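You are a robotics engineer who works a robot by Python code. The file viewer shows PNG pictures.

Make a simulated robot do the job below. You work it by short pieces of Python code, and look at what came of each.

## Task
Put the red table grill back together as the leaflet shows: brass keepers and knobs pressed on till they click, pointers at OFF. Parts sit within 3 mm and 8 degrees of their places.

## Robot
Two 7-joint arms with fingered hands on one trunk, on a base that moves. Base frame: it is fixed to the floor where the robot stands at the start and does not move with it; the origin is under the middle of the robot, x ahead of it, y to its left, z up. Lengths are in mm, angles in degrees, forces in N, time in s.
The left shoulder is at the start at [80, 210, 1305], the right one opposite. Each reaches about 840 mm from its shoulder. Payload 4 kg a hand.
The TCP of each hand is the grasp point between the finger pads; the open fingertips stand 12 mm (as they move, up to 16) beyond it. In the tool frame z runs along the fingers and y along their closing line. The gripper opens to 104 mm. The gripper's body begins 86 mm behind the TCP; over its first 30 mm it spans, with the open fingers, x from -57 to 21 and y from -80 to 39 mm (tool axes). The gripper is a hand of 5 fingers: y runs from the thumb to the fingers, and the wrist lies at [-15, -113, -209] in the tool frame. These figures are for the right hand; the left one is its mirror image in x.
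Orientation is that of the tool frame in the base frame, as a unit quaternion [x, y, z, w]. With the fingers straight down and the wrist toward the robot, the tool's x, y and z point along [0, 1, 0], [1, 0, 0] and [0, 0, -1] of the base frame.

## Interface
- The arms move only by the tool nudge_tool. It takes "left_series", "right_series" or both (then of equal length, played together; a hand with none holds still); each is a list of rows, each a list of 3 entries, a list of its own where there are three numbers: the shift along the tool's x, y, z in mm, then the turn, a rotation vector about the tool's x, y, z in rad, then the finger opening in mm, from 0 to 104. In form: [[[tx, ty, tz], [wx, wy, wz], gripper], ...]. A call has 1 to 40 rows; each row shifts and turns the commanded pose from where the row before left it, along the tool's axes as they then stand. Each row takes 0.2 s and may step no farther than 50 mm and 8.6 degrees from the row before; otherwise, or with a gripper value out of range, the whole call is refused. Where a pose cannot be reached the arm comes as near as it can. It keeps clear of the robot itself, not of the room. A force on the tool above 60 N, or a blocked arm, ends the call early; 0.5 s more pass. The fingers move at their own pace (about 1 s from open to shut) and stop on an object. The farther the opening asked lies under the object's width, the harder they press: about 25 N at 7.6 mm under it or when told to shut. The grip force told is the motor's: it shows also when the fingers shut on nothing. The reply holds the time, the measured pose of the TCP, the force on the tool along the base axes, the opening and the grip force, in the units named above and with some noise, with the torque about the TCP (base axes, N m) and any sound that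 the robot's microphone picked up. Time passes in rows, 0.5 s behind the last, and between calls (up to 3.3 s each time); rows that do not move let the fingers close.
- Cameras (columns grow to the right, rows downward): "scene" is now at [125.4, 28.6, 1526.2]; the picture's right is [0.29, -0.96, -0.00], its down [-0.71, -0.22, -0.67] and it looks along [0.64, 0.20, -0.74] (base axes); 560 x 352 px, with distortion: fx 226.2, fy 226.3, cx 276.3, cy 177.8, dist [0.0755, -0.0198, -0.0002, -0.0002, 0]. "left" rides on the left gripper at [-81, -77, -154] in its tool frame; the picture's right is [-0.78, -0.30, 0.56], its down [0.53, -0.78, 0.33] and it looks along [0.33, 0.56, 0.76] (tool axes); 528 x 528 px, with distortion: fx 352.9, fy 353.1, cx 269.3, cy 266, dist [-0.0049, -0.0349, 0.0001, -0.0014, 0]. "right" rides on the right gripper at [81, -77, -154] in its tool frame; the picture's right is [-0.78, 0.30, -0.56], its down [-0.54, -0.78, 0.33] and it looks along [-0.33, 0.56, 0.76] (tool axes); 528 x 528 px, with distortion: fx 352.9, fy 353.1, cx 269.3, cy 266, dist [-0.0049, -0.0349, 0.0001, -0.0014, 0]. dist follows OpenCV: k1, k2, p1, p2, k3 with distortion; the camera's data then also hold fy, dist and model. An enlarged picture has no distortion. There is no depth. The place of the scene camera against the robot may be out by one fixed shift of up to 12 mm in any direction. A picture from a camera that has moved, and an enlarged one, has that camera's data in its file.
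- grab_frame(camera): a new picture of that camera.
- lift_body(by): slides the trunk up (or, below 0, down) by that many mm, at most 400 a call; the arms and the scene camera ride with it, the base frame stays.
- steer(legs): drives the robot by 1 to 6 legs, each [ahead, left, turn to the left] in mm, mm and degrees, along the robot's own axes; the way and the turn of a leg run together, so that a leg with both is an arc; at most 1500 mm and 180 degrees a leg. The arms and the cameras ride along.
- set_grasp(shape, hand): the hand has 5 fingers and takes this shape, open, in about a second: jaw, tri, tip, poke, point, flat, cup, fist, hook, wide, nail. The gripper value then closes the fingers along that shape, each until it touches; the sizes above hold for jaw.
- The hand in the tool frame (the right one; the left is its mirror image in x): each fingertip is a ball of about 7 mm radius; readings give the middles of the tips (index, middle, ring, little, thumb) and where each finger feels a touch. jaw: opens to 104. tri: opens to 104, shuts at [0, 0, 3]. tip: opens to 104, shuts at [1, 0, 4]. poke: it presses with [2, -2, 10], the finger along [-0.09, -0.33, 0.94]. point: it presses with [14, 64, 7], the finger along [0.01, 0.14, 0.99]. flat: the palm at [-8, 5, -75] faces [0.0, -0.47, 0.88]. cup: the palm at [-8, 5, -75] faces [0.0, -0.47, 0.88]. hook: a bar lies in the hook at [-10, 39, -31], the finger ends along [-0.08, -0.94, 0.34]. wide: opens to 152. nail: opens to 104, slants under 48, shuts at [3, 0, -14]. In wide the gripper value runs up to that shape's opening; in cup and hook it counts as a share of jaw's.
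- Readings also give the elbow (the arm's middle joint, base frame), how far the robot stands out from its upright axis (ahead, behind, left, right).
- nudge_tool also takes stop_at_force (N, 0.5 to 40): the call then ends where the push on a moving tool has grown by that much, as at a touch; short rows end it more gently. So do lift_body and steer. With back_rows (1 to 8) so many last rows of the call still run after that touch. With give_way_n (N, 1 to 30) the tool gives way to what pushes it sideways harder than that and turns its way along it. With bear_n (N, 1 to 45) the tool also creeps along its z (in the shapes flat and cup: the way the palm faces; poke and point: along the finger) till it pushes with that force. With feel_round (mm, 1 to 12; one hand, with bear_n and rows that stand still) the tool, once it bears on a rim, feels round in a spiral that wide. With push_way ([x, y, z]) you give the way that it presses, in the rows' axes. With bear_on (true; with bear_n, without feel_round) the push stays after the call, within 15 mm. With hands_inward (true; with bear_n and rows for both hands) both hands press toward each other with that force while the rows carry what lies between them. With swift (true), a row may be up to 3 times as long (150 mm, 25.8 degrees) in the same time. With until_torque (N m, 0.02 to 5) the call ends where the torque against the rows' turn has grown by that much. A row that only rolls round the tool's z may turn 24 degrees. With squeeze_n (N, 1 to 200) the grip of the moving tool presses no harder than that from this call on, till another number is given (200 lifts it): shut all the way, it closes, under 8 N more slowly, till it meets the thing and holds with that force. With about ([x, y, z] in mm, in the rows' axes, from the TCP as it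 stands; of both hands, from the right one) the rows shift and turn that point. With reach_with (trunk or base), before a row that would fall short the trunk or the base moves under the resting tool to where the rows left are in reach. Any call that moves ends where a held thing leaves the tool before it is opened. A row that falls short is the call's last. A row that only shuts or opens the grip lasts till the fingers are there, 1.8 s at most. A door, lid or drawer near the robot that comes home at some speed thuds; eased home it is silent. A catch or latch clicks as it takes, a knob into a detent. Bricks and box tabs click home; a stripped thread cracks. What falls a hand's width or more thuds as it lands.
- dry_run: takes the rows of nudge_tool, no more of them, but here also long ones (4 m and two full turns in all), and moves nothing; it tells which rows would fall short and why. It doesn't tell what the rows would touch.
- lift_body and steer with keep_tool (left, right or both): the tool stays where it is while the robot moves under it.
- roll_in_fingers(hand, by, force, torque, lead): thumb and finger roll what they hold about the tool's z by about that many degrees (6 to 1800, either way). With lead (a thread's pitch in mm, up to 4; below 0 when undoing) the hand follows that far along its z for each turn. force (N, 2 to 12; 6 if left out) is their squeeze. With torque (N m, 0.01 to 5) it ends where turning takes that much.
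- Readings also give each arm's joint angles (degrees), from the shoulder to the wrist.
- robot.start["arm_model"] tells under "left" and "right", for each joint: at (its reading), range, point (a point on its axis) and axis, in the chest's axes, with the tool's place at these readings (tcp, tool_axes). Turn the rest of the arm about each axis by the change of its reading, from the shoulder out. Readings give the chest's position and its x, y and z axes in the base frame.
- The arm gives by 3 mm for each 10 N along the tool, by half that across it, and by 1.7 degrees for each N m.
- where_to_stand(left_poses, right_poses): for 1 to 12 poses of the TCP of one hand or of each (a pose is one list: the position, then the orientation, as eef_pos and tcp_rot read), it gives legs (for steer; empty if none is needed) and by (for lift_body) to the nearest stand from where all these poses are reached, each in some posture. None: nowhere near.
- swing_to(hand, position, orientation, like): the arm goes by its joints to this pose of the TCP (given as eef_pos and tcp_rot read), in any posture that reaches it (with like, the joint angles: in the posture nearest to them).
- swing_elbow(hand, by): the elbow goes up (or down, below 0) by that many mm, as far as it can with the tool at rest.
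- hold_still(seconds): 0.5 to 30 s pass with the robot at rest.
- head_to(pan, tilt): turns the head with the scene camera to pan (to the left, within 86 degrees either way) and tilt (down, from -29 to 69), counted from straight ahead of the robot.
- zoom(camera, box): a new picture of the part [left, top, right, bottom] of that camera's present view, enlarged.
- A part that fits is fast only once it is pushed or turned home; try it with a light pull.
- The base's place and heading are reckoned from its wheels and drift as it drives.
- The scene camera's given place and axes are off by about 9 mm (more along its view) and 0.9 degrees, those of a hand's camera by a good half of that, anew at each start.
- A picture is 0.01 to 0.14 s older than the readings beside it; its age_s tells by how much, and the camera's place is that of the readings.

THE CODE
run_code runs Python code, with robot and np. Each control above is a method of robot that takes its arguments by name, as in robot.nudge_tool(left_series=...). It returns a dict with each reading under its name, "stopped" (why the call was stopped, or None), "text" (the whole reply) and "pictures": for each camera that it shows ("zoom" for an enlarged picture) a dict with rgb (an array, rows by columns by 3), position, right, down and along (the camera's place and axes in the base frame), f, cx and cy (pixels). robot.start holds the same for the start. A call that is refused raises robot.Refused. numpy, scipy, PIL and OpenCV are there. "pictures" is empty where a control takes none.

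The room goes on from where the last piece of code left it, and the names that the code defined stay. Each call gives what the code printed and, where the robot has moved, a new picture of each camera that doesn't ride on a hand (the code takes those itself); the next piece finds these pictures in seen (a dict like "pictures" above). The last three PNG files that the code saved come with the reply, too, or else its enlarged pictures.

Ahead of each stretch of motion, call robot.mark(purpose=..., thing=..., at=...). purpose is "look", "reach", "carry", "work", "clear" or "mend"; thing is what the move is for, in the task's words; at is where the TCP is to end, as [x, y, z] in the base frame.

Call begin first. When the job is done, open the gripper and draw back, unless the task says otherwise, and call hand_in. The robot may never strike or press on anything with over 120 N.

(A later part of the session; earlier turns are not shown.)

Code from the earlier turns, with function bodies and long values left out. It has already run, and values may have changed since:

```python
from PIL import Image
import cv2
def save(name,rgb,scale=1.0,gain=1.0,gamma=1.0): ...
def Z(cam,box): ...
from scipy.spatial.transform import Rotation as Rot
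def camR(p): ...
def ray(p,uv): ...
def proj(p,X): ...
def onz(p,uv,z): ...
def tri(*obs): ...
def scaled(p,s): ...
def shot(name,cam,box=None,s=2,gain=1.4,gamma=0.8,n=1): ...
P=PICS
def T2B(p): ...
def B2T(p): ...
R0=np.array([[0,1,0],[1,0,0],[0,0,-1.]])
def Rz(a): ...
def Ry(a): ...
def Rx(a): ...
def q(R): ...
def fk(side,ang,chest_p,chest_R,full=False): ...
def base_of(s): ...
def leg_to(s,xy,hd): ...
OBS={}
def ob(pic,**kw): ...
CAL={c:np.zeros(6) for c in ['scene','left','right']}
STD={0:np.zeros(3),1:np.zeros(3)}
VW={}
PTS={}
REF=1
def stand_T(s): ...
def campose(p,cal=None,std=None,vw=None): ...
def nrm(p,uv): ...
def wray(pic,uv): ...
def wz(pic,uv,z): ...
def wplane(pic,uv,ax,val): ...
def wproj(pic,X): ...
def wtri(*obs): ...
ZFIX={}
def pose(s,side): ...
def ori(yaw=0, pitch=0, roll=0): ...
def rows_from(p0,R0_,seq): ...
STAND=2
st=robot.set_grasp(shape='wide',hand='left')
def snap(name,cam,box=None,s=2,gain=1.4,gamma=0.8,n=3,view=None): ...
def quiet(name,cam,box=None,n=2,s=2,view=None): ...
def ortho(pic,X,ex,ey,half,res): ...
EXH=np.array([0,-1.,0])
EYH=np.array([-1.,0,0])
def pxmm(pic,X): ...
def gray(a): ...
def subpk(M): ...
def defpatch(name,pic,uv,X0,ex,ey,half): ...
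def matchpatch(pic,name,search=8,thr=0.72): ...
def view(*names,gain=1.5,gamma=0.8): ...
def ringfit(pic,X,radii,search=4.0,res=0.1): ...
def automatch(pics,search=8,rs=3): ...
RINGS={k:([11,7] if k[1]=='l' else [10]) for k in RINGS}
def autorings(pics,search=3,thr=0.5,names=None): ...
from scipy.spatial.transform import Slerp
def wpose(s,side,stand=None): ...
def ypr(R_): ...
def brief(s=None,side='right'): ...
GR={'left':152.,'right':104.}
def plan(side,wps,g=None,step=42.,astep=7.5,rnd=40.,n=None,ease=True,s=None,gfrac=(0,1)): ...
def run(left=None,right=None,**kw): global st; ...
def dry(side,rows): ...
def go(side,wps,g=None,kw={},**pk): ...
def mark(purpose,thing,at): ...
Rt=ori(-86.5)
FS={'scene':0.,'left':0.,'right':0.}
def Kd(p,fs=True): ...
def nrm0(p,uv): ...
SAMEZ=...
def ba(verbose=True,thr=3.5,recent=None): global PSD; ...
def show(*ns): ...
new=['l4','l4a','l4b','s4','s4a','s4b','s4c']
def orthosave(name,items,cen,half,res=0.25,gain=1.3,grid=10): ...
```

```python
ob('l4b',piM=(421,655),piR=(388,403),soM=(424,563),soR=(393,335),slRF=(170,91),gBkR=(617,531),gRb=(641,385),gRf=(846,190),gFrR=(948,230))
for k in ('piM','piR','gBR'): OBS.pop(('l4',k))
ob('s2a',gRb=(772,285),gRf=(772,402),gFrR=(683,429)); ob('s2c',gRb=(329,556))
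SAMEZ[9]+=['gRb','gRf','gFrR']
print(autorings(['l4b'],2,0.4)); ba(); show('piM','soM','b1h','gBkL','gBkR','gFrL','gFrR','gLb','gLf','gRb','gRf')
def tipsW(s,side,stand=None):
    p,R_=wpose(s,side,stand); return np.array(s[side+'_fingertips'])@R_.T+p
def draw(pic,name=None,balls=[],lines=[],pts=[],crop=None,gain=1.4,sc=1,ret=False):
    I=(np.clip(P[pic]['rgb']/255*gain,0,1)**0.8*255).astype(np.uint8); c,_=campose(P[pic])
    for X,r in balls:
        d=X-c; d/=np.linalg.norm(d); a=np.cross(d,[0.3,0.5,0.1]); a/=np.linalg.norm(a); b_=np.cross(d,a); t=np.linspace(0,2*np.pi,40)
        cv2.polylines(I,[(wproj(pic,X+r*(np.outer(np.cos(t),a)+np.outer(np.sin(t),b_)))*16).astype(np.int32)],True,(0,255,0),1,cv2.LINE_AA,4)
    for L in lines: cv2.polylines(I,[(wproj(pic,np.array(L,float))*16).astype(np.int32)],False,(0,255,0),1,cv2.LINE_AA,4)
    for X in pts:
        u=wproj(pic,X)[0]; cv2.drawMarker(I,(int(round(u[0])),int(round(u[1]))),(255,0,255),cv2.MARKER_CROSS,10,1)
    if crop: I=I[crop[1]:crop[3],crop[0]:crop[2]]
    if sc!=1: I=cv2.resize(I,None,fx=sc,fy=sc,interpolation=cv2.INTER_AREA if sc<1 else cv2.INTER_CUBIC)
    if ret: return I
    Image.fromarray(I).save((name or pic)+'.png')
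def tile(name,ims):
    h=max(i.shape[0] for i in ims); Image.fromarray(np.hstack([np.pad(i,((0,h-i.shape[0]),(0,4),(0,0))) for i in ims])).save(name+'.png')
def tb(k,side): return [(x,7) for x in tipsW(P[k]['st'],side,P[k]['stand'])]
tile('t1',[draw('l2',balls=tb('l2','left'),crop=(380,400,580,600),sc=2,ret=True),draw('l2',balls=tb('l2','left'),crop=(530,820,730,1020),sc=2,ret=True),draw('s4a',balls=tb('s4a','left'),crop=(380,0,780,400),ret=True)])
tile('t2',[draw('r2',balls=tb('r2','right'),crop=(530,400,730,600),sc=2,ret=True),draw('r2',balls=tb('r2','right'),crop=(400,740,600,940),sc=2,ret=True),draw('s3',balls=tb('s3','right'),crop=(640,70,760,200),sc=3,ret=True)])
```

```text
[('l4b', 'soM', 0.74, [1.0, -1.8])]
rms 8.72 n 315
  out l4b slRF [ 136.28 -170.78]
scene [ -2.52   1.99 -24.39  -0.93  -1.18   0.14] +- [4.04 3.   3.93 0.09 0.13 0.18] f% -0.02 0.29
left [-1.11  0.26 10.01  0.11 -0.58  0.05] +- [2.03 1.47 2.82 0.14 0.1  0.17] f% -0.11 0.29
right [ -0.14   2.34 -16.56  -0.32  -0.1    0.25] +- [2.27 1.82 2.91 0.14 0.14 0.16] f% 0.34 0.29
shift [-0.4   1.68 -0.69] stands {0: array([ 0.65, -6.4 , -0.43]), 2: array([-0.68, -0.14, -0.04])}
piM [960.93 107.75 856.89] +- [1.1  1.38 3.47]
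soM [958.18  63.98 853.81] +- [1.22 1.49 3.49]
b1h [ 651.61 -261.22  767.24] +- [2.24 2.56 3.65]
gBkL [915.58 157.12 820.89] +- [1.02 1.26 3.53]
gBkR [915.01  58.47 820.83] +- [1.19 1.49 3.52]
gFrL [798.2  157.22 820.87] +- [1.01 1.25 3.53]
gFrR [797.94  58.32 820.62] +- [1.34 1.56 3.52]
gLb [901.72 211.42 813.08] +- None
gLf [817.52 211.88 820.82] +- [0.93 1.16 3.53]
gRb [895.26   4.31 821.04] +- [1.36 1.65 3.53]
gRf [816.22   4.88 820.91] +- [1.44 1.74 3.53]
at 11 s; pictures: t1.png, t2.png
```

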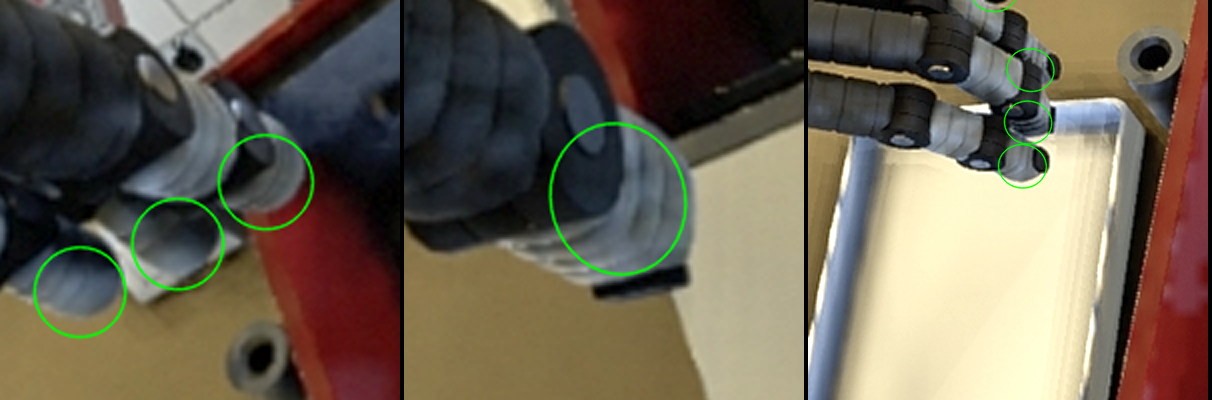

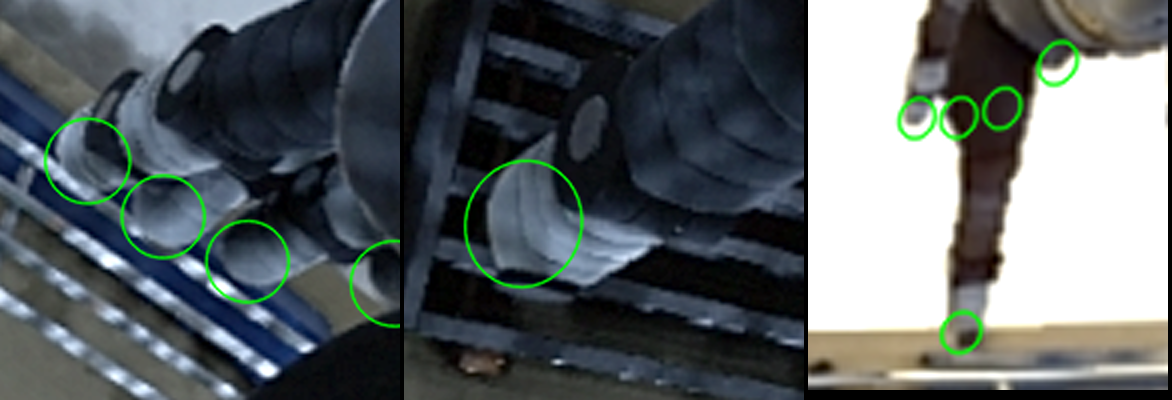

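```python
Rt=ori(-86.9)
rows=plan('left',[((860.5,446.3,792),Rt)],g=128)
run(left=rows)
print(np.array(st['left_fingertips']),tipsW(st,'left'))
snap('l5','left',None,gain=1.2,s=1.5)
```

```text
t=12.3 stop=None | left W=[861.   446.26 790.7 ] ypr=[-87.02  -0.21   0.15] F=[-0.01  0.32 -0.8 ] tq=[ 0.02  0.   -0.01] w=129.3 gf=0.2 J=[60.7, 44.1, -49.8, 36.1, 65.6, -91.4, -124.5] elb=[ 617.  413. 1083.]
   + left joints allow a turn about the tool's z of : [60.0, -280.0]
[[ -5.6  70.2  -4.4]
 [ 10.9  70.2  -3.7]
 [ 26.8  71.5  -7. ]
 [ 42.7  68.  -27.9]
 [  0.4 -73.4  -4.6]] [[859.05 375.85 794.83]
 [875.53 376.71 794.18]
 [891.47 376.23 797.51]
 [907.11 380.47 818.47]
 [857.57 519.57 795.56]]
at 12 s; pictures: scene, l5.png
```

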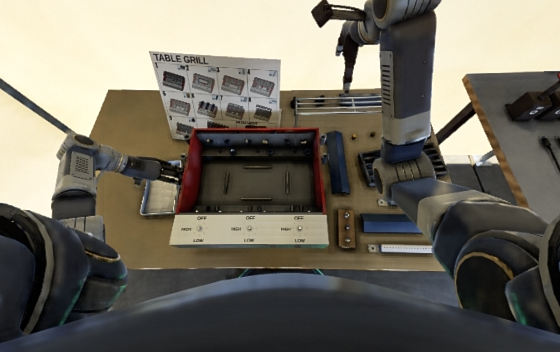

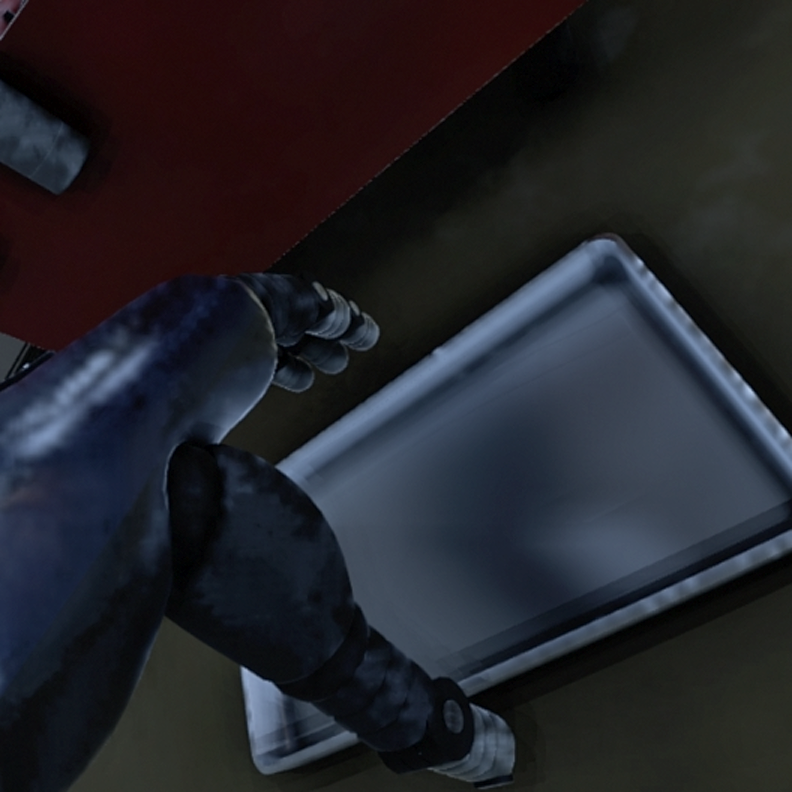

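```python
orthosave('o1',[('l5',785),('l4c',785)],(863,446),(120,75),res=0.35,gain=1.8)
rows=[[[0,0,5],[0,0,0],128]]*2+[[[0,0,2],[0,0,0],128]]*11
run(left=rows,stop_at_force=3)
print(tipsW(st,'left'))
```

```text
o1: tile 429 px wide; u=863+(342-row)*0.35, v=446+(214-col)*0.35
t=15.4 stop=stopped in row 13 (left hand): the force on the tool changed by as much as was asked; the commanded pose now lies on the row's line, as far along as the tool got | left W=[861.36 447.1  764.9 ] ypr=[-87.13   0.02   0.11] F=[0.03 1.14 2.2 ] tq=[-0.14 -0.03  0.01] w=129.4 gf=0.1 J=[56.8, 45.2, -48.4, 27.0, 66.6, -87.5, -129.5] elb=[ 628.  409. 1084.]
   + left_touch : [None, [9.9, 74.8, 4.0], None, None, None]
   + left joints allow a turn about the tool's z of : [30.0, -280.0]
   + stopped in row 13 (left hand) : the force on the tool changed by as much as was asked; the commanded pose now lies on the row's line, as far along as the tool got
[[858.81 375.78 770.21]
 [876.43 376.06 768.05]
 [891.69 377.03 771.98]
 [907.68 380.74 791.71]
 [857.58 518.2  771.68]]
at 15 s; pictures: scene, o1.png
```

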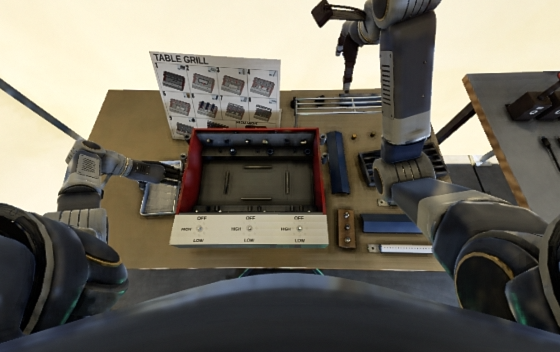

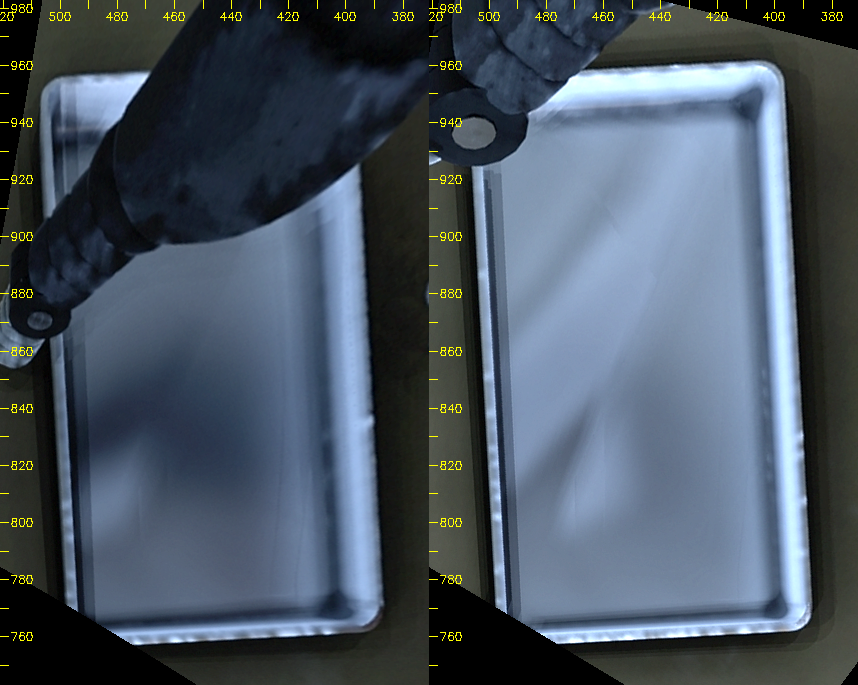

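```python
ZFIX['b1h']=763.0; ZT=761.0
ba(); show('piM','soM','gBkL','gBkR','gFrL','gFrR','gLf','gRb','gRf','offM')
rows=plan('left',[((861,446.8,777),Rt)],g=122,n=2)+[[[0,0,0],[0,0,0],98]]*2
run(left=rows,squeeze_n=16)
print(np.array(st['left_fingertips']),tipsW(st,'left'))
snap('l6','left',None,gain=1.4,s=1.5)
```

```text
rms 0.53 n 314
scene [ -2.25   2.2  -23.37  -0.94  -1.17   0.15] +- [4.03 3.   3.84 0.09 0.13 0.18] f% -0.07 0.28
left [ 0.9   1.22 12.23  0.09 -0.57  0.05] +- [1.02 1.21 2.08 0.14 0.1  0.17] f% -0.11 0.29
right [ -1.21   3.67 -14.06  -0.32  -0.11   0.25] +- [2.08 1.4  1.93 0.14 0.14 0.16] f% 0.37 0.29
shift [-1.15  1.44 -2.55] stands {0: array([-0.01, -6.62, -0.44]), 2: array([-0.48, -0.06, -0.04])}
piM [961.18 107.33 853.03] +- [1.08 1.33 0.94]
soM [958.43  63.48 849.92] +- [1.2  1.42 0.92]
gBkL [915.74 156.8  816.96] +- [1.01 1.23 0.94]
gBkR [915.17  57.96 816.9 ] +- [1.19 1.42 0.9 ]
gFrL [798.15 156.9  816.93] +- [1.01 1.22 0.94]
gFrR [797.88  57.8  816.7 ] +- [1.33 1.49 0.91]
gLf [817.51 211.67 816.89] +- [0.93 1.14 0.94]
gRb [895.38   3.7  817.1 ] +- [1.36 1.56 0.91]
gRf [816.2    4.28 816.98] +- [1.44 1.66 0.91]
offM [703.5  108.69 924.86] +- [1.19 1.34 0.98]
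t=17.1 stop=None | left W=[860.86 445.92 775.3 ] ypr=[-87.24  -0.21   0.15] F=[0.01 0.73 0.7 ] tq=[ 0.04  0.03 -0.07] w=113.7 gf=16.2 J=[58.7, 44.4, -48.8, 31.8, 65.5, -89.4, -126.9] elb=[ 625.  408. 1081.]
   + left_mean force : [-0.37, -0.2, 0.55]
   + left_touch : [[-7.2, 58.0, -6.0], [11.0, 57.9, 1.1], [28.6, 56.2, -2.8], None, [0.4, -51.8, -3.5]]
   + left joints allow a turn about the tool's z of : [50.0, -280.0]
[[ -6.   63.    0.5]
 [ 11.   63.4   0.8]
 [ 27.8  62.   -1.3]
 [ 42.8  58.5 -20.3]
 [  0.4 -57.7   1.1]] [[857.9  382.71 774.56]
 [874.9  383.13 774.3 ]
 [891.6  385.32 776.45]
 [906.37 389.47 795.5 ]
 [858.48 503.58 774.41]]
at 17 s; pictures: scene, l6.png
```

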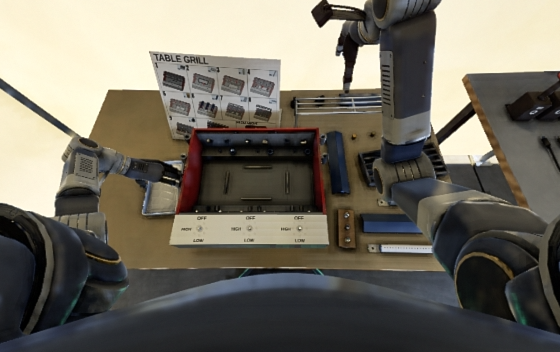

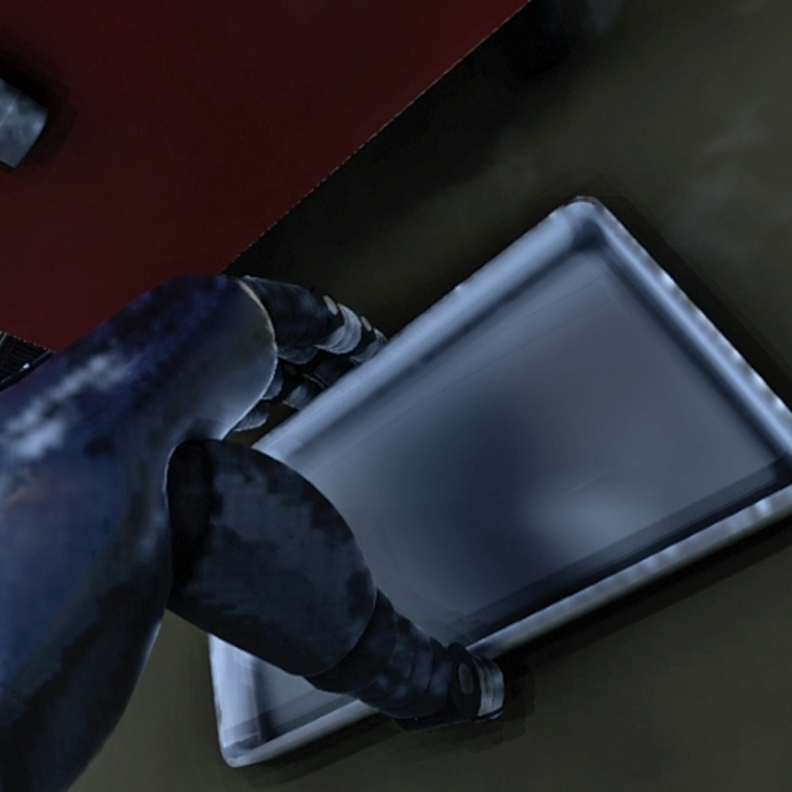

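```python
mark('carry','drip tray (step 2)',(854,108,825))
Rp=ori(-0.25)
go('left',[((861,446,880),Rt),((860,425,985),ori(-80)),((856,140,985),ori(-5)),((854,108,920),Rp),((854,108,852),Rp)],step=40)
print(np.array(st['left_fingertips']))
snap('l7','left',None,gain=1.4,s=2); snap('s7','scene',[190,140,320,225],gain=1.6)
```

```text
t=20.9 stop=stopped in row 17 (left hand): the held thing left the tool; the commanded pose is now the measured one | left W=[857.21 170.01 984.8 ] ypr=[-12.97  -0.41  -0.07] F=[-0.19  0.06 -0.2 ] tq=[ 0.   -0.02 -0.01] w=96.8 gf=0.0 J=[66.9, 4.6, -75.4, 124.6, 6.1, -88.8, -0.9] elb=[ 521.  256. 1004.]
   + left joints allow a turn about the tool's z of : [220.0, -50.0]
   + stopped in row 17 (left hand) : the held thing left the tool; the commanded pose is now the measured one
[[ -6.   56.1   4. ]
 [ 10.4  56.    3.4]
 [ 26.9  57.3   0.4]
 [ 43.3  55.1 -18.3]
 [ -0.1 -57.4   2.6]]
at 21 s; pictures: scene, l7.png, s7.png
```

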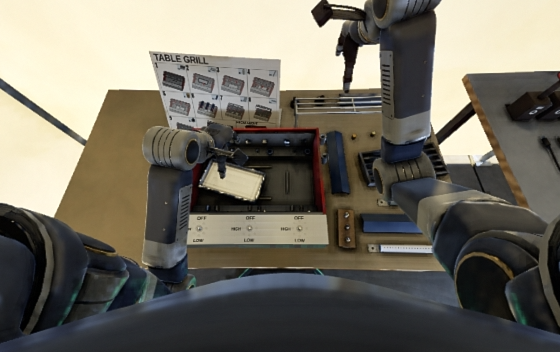

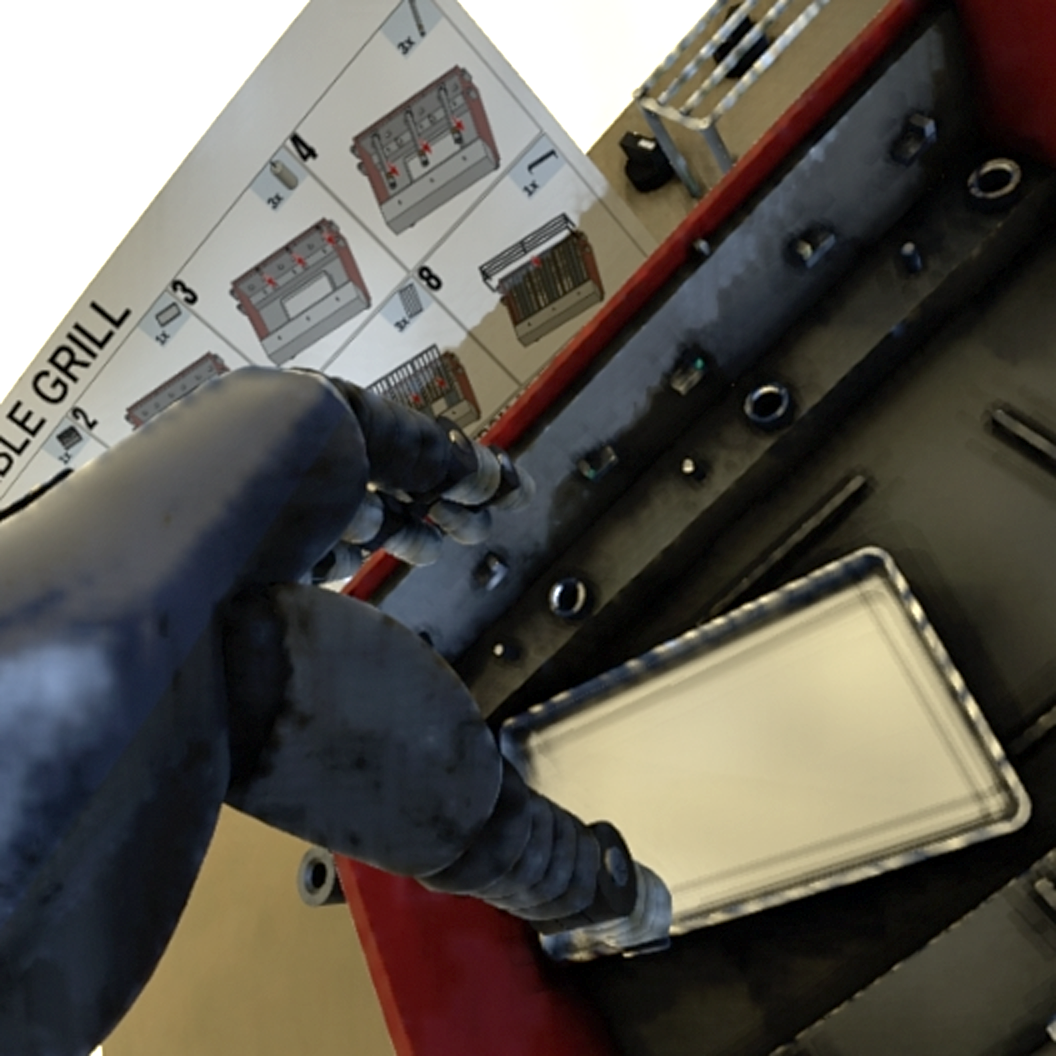

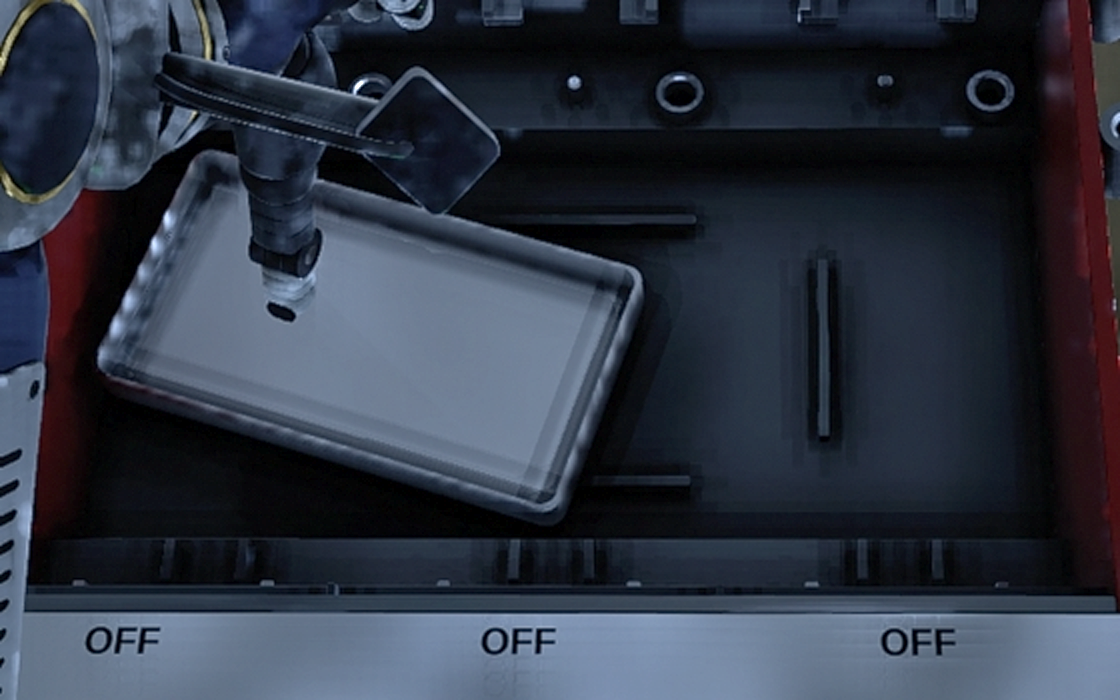

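```python
quiet('l7a','left',[310,50,528,270]);quiet('l7b','left',[100,10,320,200]);quiet('l7c','left',[240,260,528,500]);quiet('l7d','left',[220,170,400,350]); quiet('s7c','scene',[190,200,330,255])
new=['l7','l7a','l7b','l7c','l7d','s7','s7c']
print(automatch(new,6)); print(autorings(new,3,names=['soL','soM','soR']))
ba(); show('piM','soM')
orthosave('o1',[('l7c',837),('s7',837)],(858,170),(110,140),res=0.35,gain=1.6)
view('l7a','l7d',gain=2.2)
```

```text
['l7:Lf8', 'l7:Lf3', 'l7:Lfg3', 'l7:Lfg8', 'l7:Lf4', 'l7:Lfg4', 'l7:LfG', 'l7b:Lf8', 'l7b:Lfg3', 'l7b:Lfg8', 'l7b:Lf4', 'l7b:Lfg4', 's7:offL', 's7:offR', 's7:offM', 's7c:offL', 's7c:offR', 's7c:loR', 's7c:offM', 's7c:hiM', 's7c:loM', 's7c:hiR', 's7c:loL']
[('l7', 'soL', 0.56, [-0.7, 0.1]), ('l7', 'soM', 0.59, [-0.7, 0.4]), ('l7', 'soR', 0.76, [-0.3, 0.4]), ('l7a', 'soM', 0.93, [-1.0, 0.4]), ('l7a', 'soR', 0.93, [-0.8, 0.6]), ('l7c', 'soL', 0.91, [-0.9, 0.1]), ('l7d', 'soL', 0.92, [-1.1, 0.1]), ('s7', 'soM', 0.88, [0.0, 0.5]), ('s7', 'soR', 0.9, [-0.1, 0.6])]
rms 0.51 n 346
scene [ -2.44   2.09 -22.97  -0.96  -1.15   0.21] +- [3.98 2.97 3.72 0.08 0.12 0.15] f% -0.04 0.28
left [ 0.67  1.15 12.14  0.1  -0.54  0.12] +- [0.94 1.15 1.72 0.13 0.09 0.14] f% -0.11 0.26
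right [ -1.35   3.92 -14.15  -0.37  -0.11   0.3 ] +- [1.78 1.35 1.82 0.12 0.14 0.14] f% 0.38 0.28
shift [-1.6   1.57 -1.98] stands {0: array([-0.12, -6.26, -0.44]), 2: array([-0.39, -0.22, -0.05])}
piM [960.86 107.27 853.09] +- [1.01 1.21 0.92]
soM [958.05  63.44 849.95] +- [1.11 1.26 0.9 ]
o1: tile 801 px wide; u=858+(314-row)*0.35, v=170+(400-col)*0.35
at 21 s; pictures: o1.png, l7a.png, l7d.png
```

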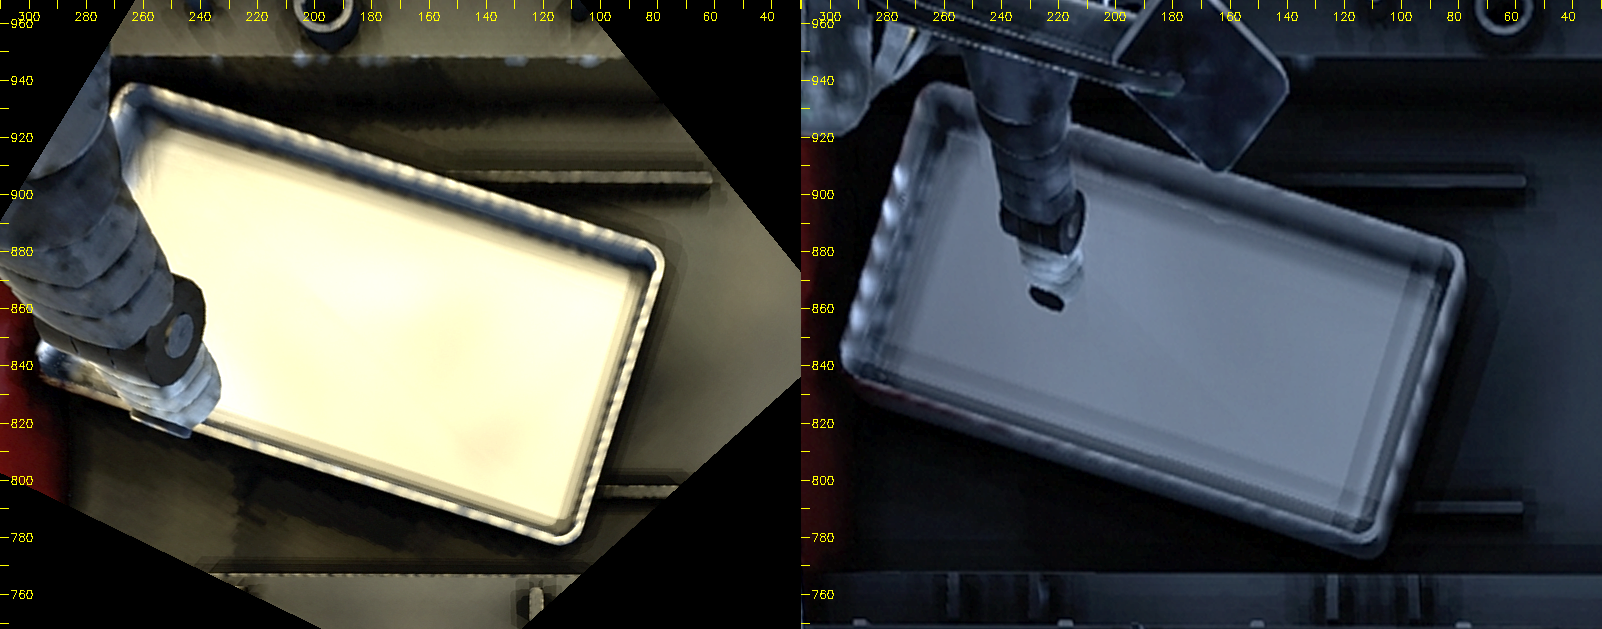

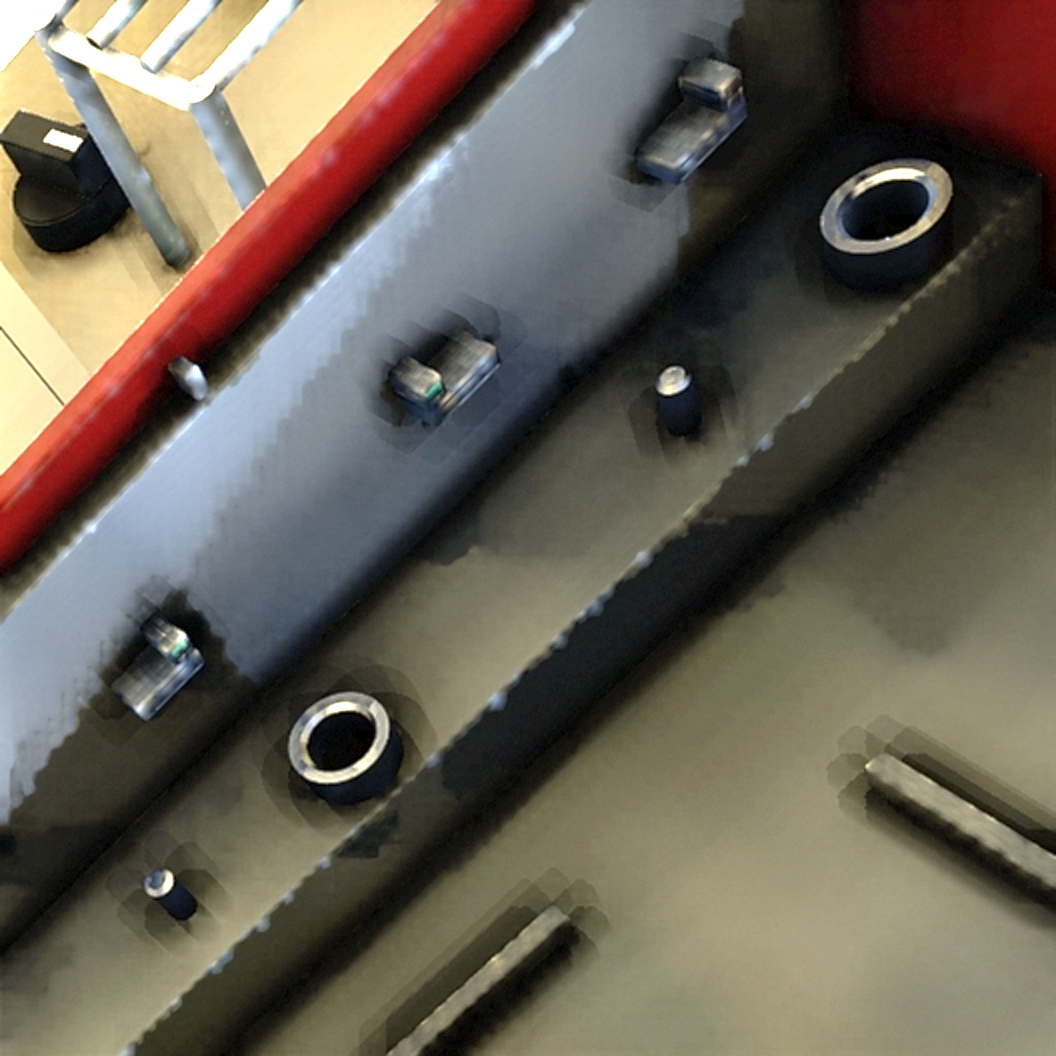

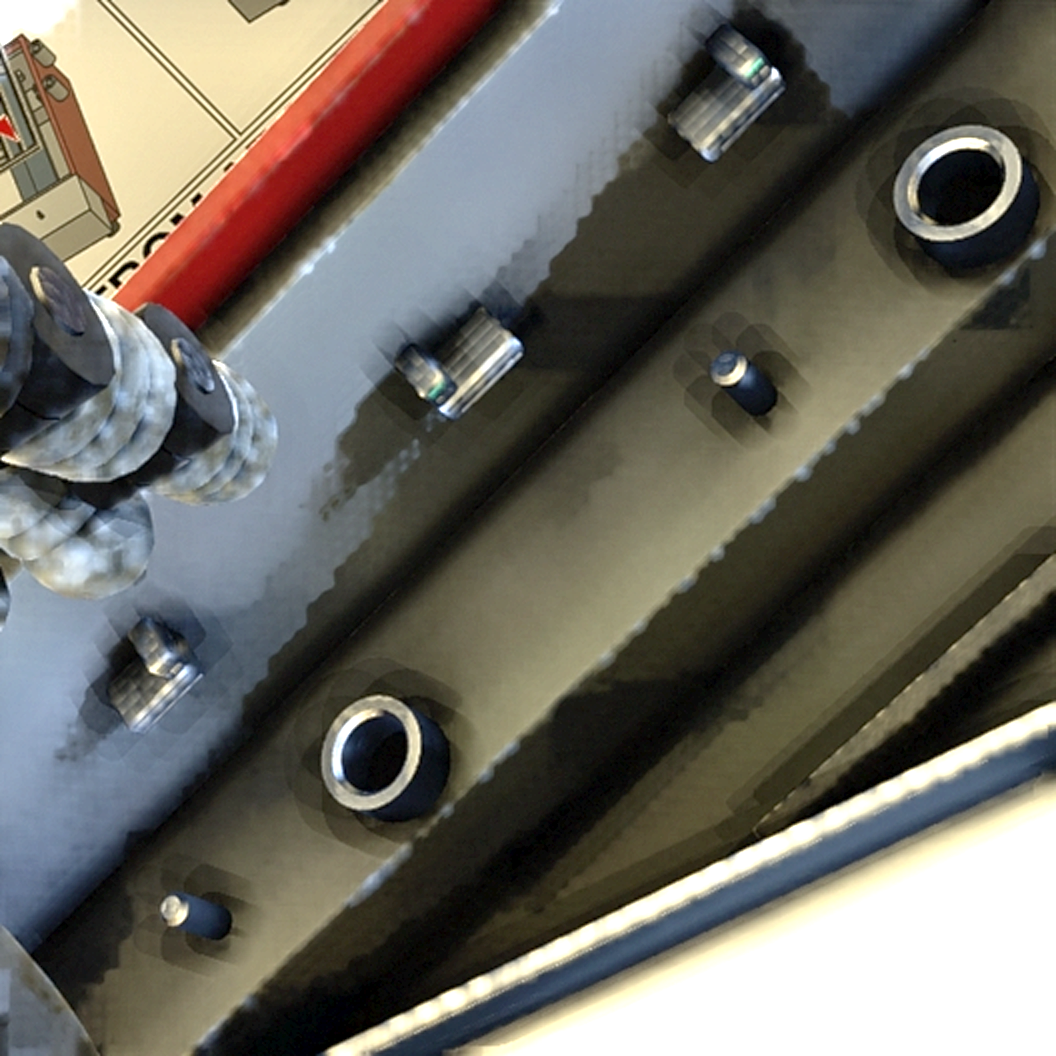

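```python
ob('l7a',piR=(673,379),piM=(159,883),gRb=(873,765),gBkR=(558,914)); ob('l7d',piM=(728,366),piL=(174,909))
mark('mend','drip tray (step 2), which slipped onto the guides',(857,188,829))
Rm=ori(-17.5)
rows=plan('left',[((857.3,188,900),Rm),((857.3,188,850),Rm)],g=121,gfrac=(0,0.5))
run(left=rows); print(np.array(st['left_fingertips']))
snap('l8','left',None,gain=1.6,s=1.5)
orthosave('o1',[('l8',837)],(858,170),(110,140),res=0.35,gain=1.6); print(tipsW(st,'left'))
```

```text
t=22.4 stop=None | left W=[857.41 186.98 849.5 ] ypr=[-17.59  -0.     0.  ] F=[ 0.19 -0.06 -0.2 ] tq=[-0.01  0.01 -0.01] w=122.0 gf=0.0 J=[66.9, -20.3, -49.8, 106.0, 8.6, -63.5, -42.3] elb=[ 473.  135. 1029.]
   + left joints allow a turn about the tool's z of : [210.0, -60.0]
[[ -6.4  66.8  -1.8]
 [ 10.8  66.6  -1.6]
 [ 28.1  68.1  -4.6]
 [ 42.6  65.  -25.2]
 [ -0.3 -68.   -2.8]]
o1: tile 801 px wide; u=858+(314-row)*0.35, v=170+(400-col)*0.35
[[919.15 160.69 851.3 ]
 [924.16 177.14 851.1 ]
 [930.82 193.18 854.1 ]
 [932.25 207.94 874.7 ]
 [792.5  207.25 852.3 ]]
at 22 s; pictures: scene, l8.png, o1.png
```

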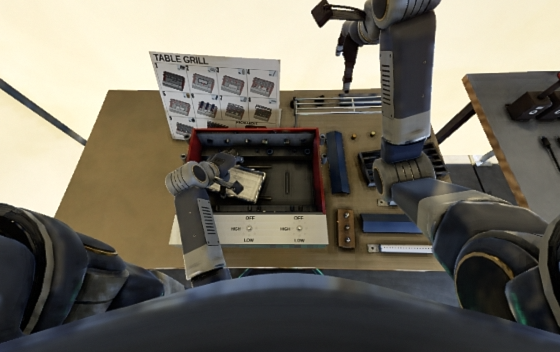

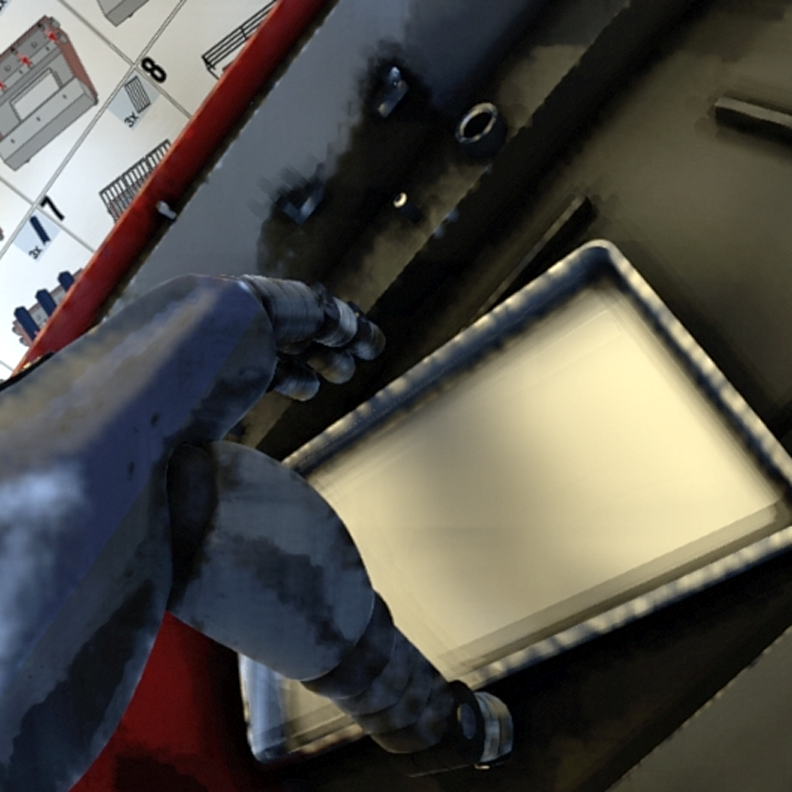

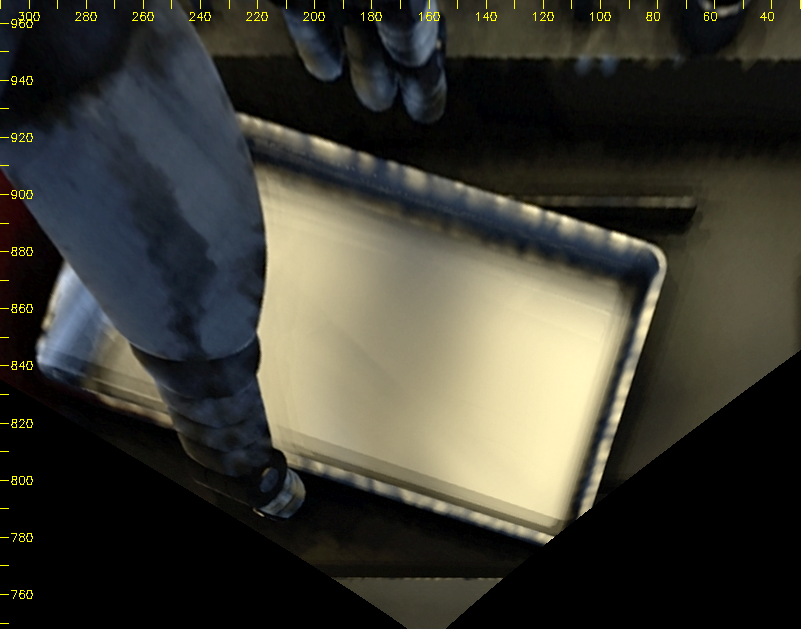

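```python
rows=plan('left',[((857.5,187.5,828.5),Rm)],n=4)
run(left=rows,stop_at_force=4)
if not st['stopped']:
    run(left=[[[0,0,0],[0,0,0],100]]*2,squeeze_n=14)
print(np.array(st['left_fingertips']))
quiet('l9','left',None)
orthosave('o1',[('l9',837)],(858,170),(110,140),res=0.35,gain=1.6)
```

```text
t=24.2 stop=None | left W=[857.27 188.91 828.  ] ypr=[-17.59  -0.     0.  ] F=[ 0.01 -0.32  0.1 ] tq=[-0.02 -0.01  0.01] w=122.0 gf=0.0 J=[67.8, -21.1, -48.5, 102.0, 9.9, -59.7, -45.6] elb=[ 473.  127. 1028.]
   + left joints allow a turn about the tool's z of : [200.0, -60.0]
t=25.3 stop=None | left W=[856.61 188.48 828.7 ] ypr=[-17.59  -0.     0.  ] F=[0.85 0.05 1.3 ] tq=[-0.06  0.03  0.02] w=111.8 gf=11.4 J=[67.8, -21.1, -48.5, 102.1, 10.0, -59.7, -45.6] elb=[ 473.  127. 1028.]
   + left_mean force : [-0.38, 0.15, 1.01]
   + left_touch : [[-6.7, 56.0, -10.9], [10.9, 55.4, 1.9], [27.3, 56.1, -4.2], None, [-0.1, -53.4, -12.1]]
   + left joints allow a turn about the tool's z of : [200.0, -60.0]
[[ -6.   63.5   0.1]
 [ 11.2  62.3   2.5]
 [ 28.1  61.3  -0.8]
 [ 43.1  56.8 -18.9]
 [ -1.3 -60.1   0.7]]
o1: tile 801 px wide; u=858+(314-row)*0.35, v=170+(400-col)*0.35
at 25 s; pictures: scene, o1.png
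```

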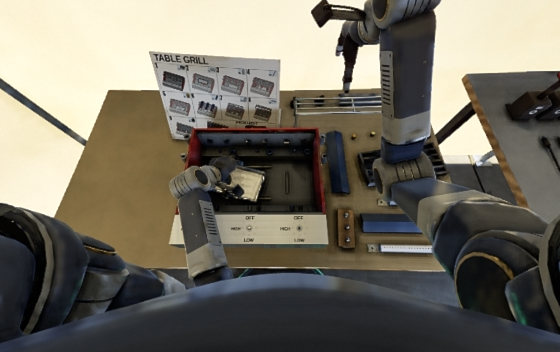

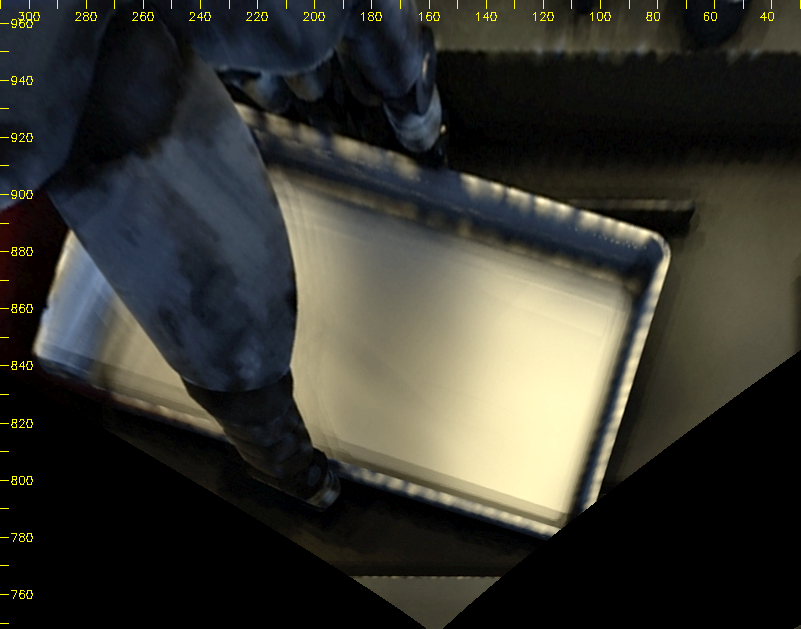

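```python
mark('carry','drip tray (step 2)',(855.3,108.5,824))
Rp=ori(-0.3)
go('left',[((856.6,186,831.5),Rm),((855.3,108.5,831.5),Rp)],step=18,astep=4,rnd=4)
quiet('l10','left',None); quiet('l10a','left',[330,100,528,400]); quiet('s10','scene',[200,150,310,220])
orthosave('o1',[('l10',842),('s10',842)],(857,108),(80,125),res=0.33,gain=1.8)
orthosave('o2',[('l10',817),('s10',817)],(857,108),(80,125),res=0.33,gain=1.8)
```

```text
t=27.3 stop=None | left W=[854.84 109.57 829.7 ] ypr=[0.05 0.02 0.16] F=[ 0.44  0.08 -0.3 ] tq=[ 0.01 -0.01 -0.01] w=110.8 gf=6.6 J=[73.5, -42.0, -57.8, 100.3, -22.1, -42.0, -22.1] elb=[ 455.   37. 1086.]
   + left_touch : [[-6.7, 56.1, -9.7], [10.9, 55.1, 1.4], [27.5, 56.1, -4.0], None, [-0.6, -54.2, -11.2]]
   + left joints allow a turn about the tool's z of : [230.0, -20.0]
o1: tile 757 px wide; u=857+(242-row)*0.33, v=108+(378-col)*0.33
o2: tile 757 px wide; u=857+(242-row)*0.33, v=108+(378-col)*0.33
at 27 s; pictures: scene, o1.png, o2.png
```

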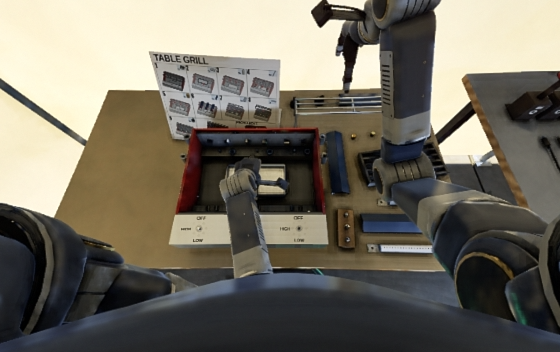

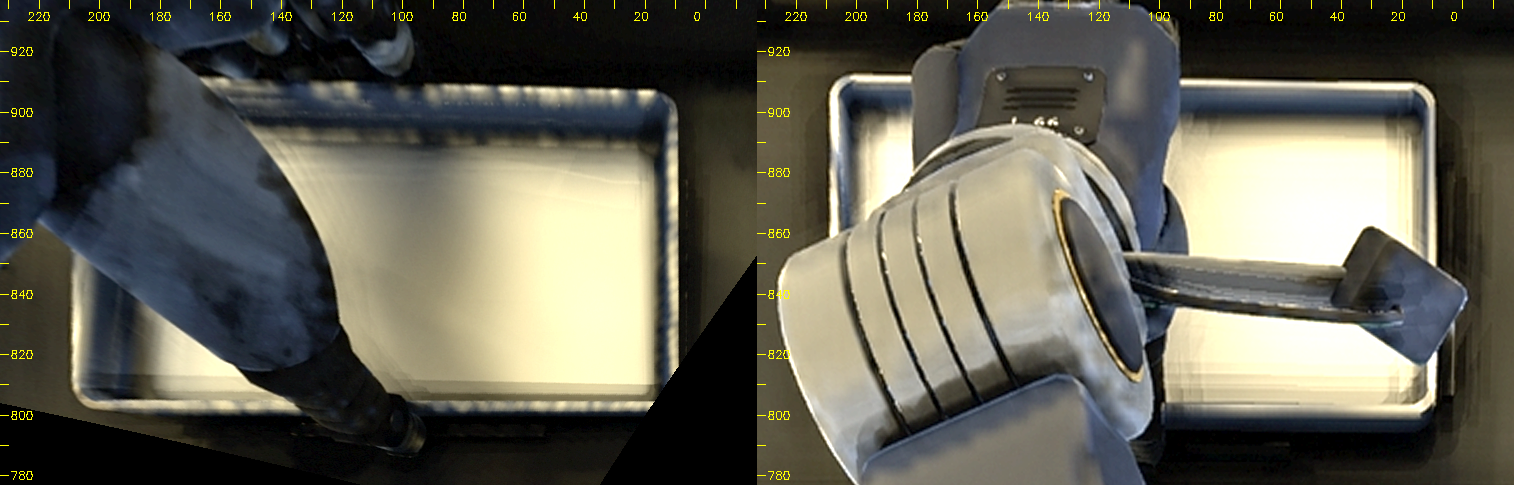

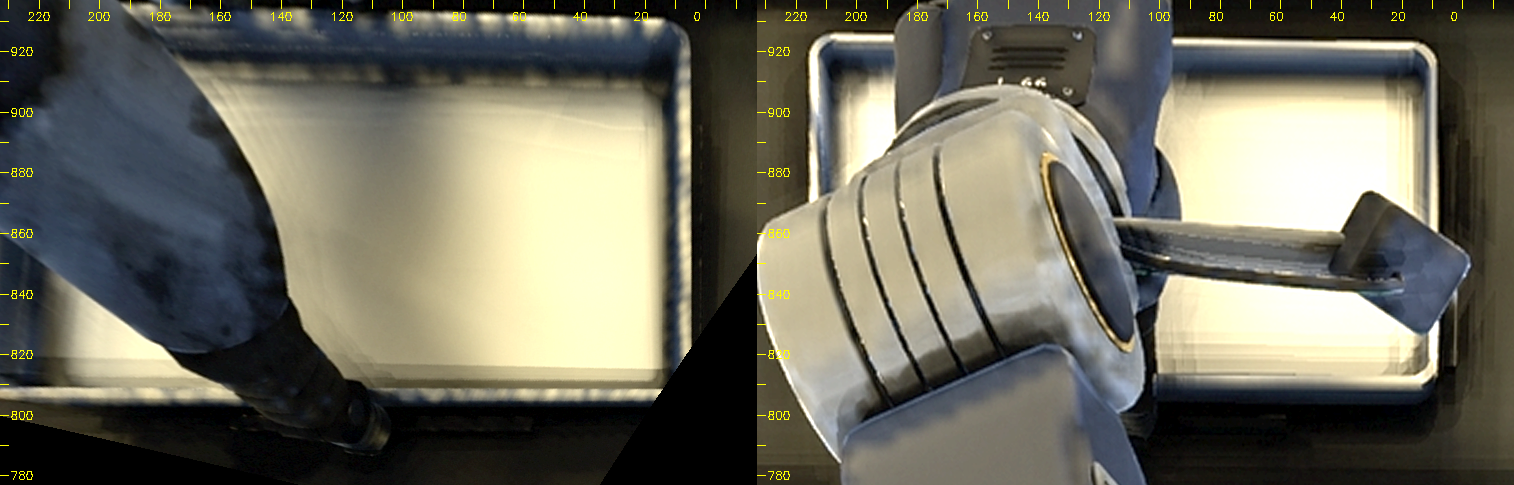

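```python
p_,R_=wpose(st,'left')
rows=plan('left',[(p_+[1.0,0,0],Rz(0.5)@R_)],n=1)+[[[0,0,2],[0,0,0],100]]*7
run(left=rows,stop_at_force=3)
print(tipsW(st,'left'))
quiet('l11','left',None); quiet('s11','scene',[200,150,310,220])
orthosave('o1',[('l11',833),('s11',833)],(857,108),(80,125),res=0.33,gain=2.2)
```

```text
t=29.0 stop=stopped in row 6 (left hand): the force on the tool changed by as much as was asked; the commanded pose now lies on the row's line, as far along as the tool got | left W=[856.83 108.23 826.7 ] ypr=[ 0.3  -0.04  0.25] F=[0.46 0.49 0.3 ] tq=[-0.   -0.04 -0.04] w=112.2 gf=14.0 J=[73.9, -42.0, -57.8, 99.3, -22.6, -41.0, -21.4] elb=[ 457.   37. 1090.]
   + left_touch : [[-6.8, 56.1, -10.4], [10.8, 56.3, 3.3], [27.6, 55.0, -2.5], None, [-0.2, -54.7, -10.1]]
   + left joints allow a turn about the tool's z of : [230.0, -20.0]
   + stopped in row 6 (left hand) : the force on the tool changed by as much as was asked; the commanded pose now lies on the row's line, as far along as the tool got
[[918.36 102.86 825.93]
 [917.18 119.45 825.6 ]
 [917.18 137.14 828.08]
 [913.42 151.54 845.75]
 [797.04 107.52 826.44]]
o1: tile 757 px wide; u=857+(242-row)*0.33, v=108+(378-col)*0.33
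at 29 s; pictures: scene, o1.png
```

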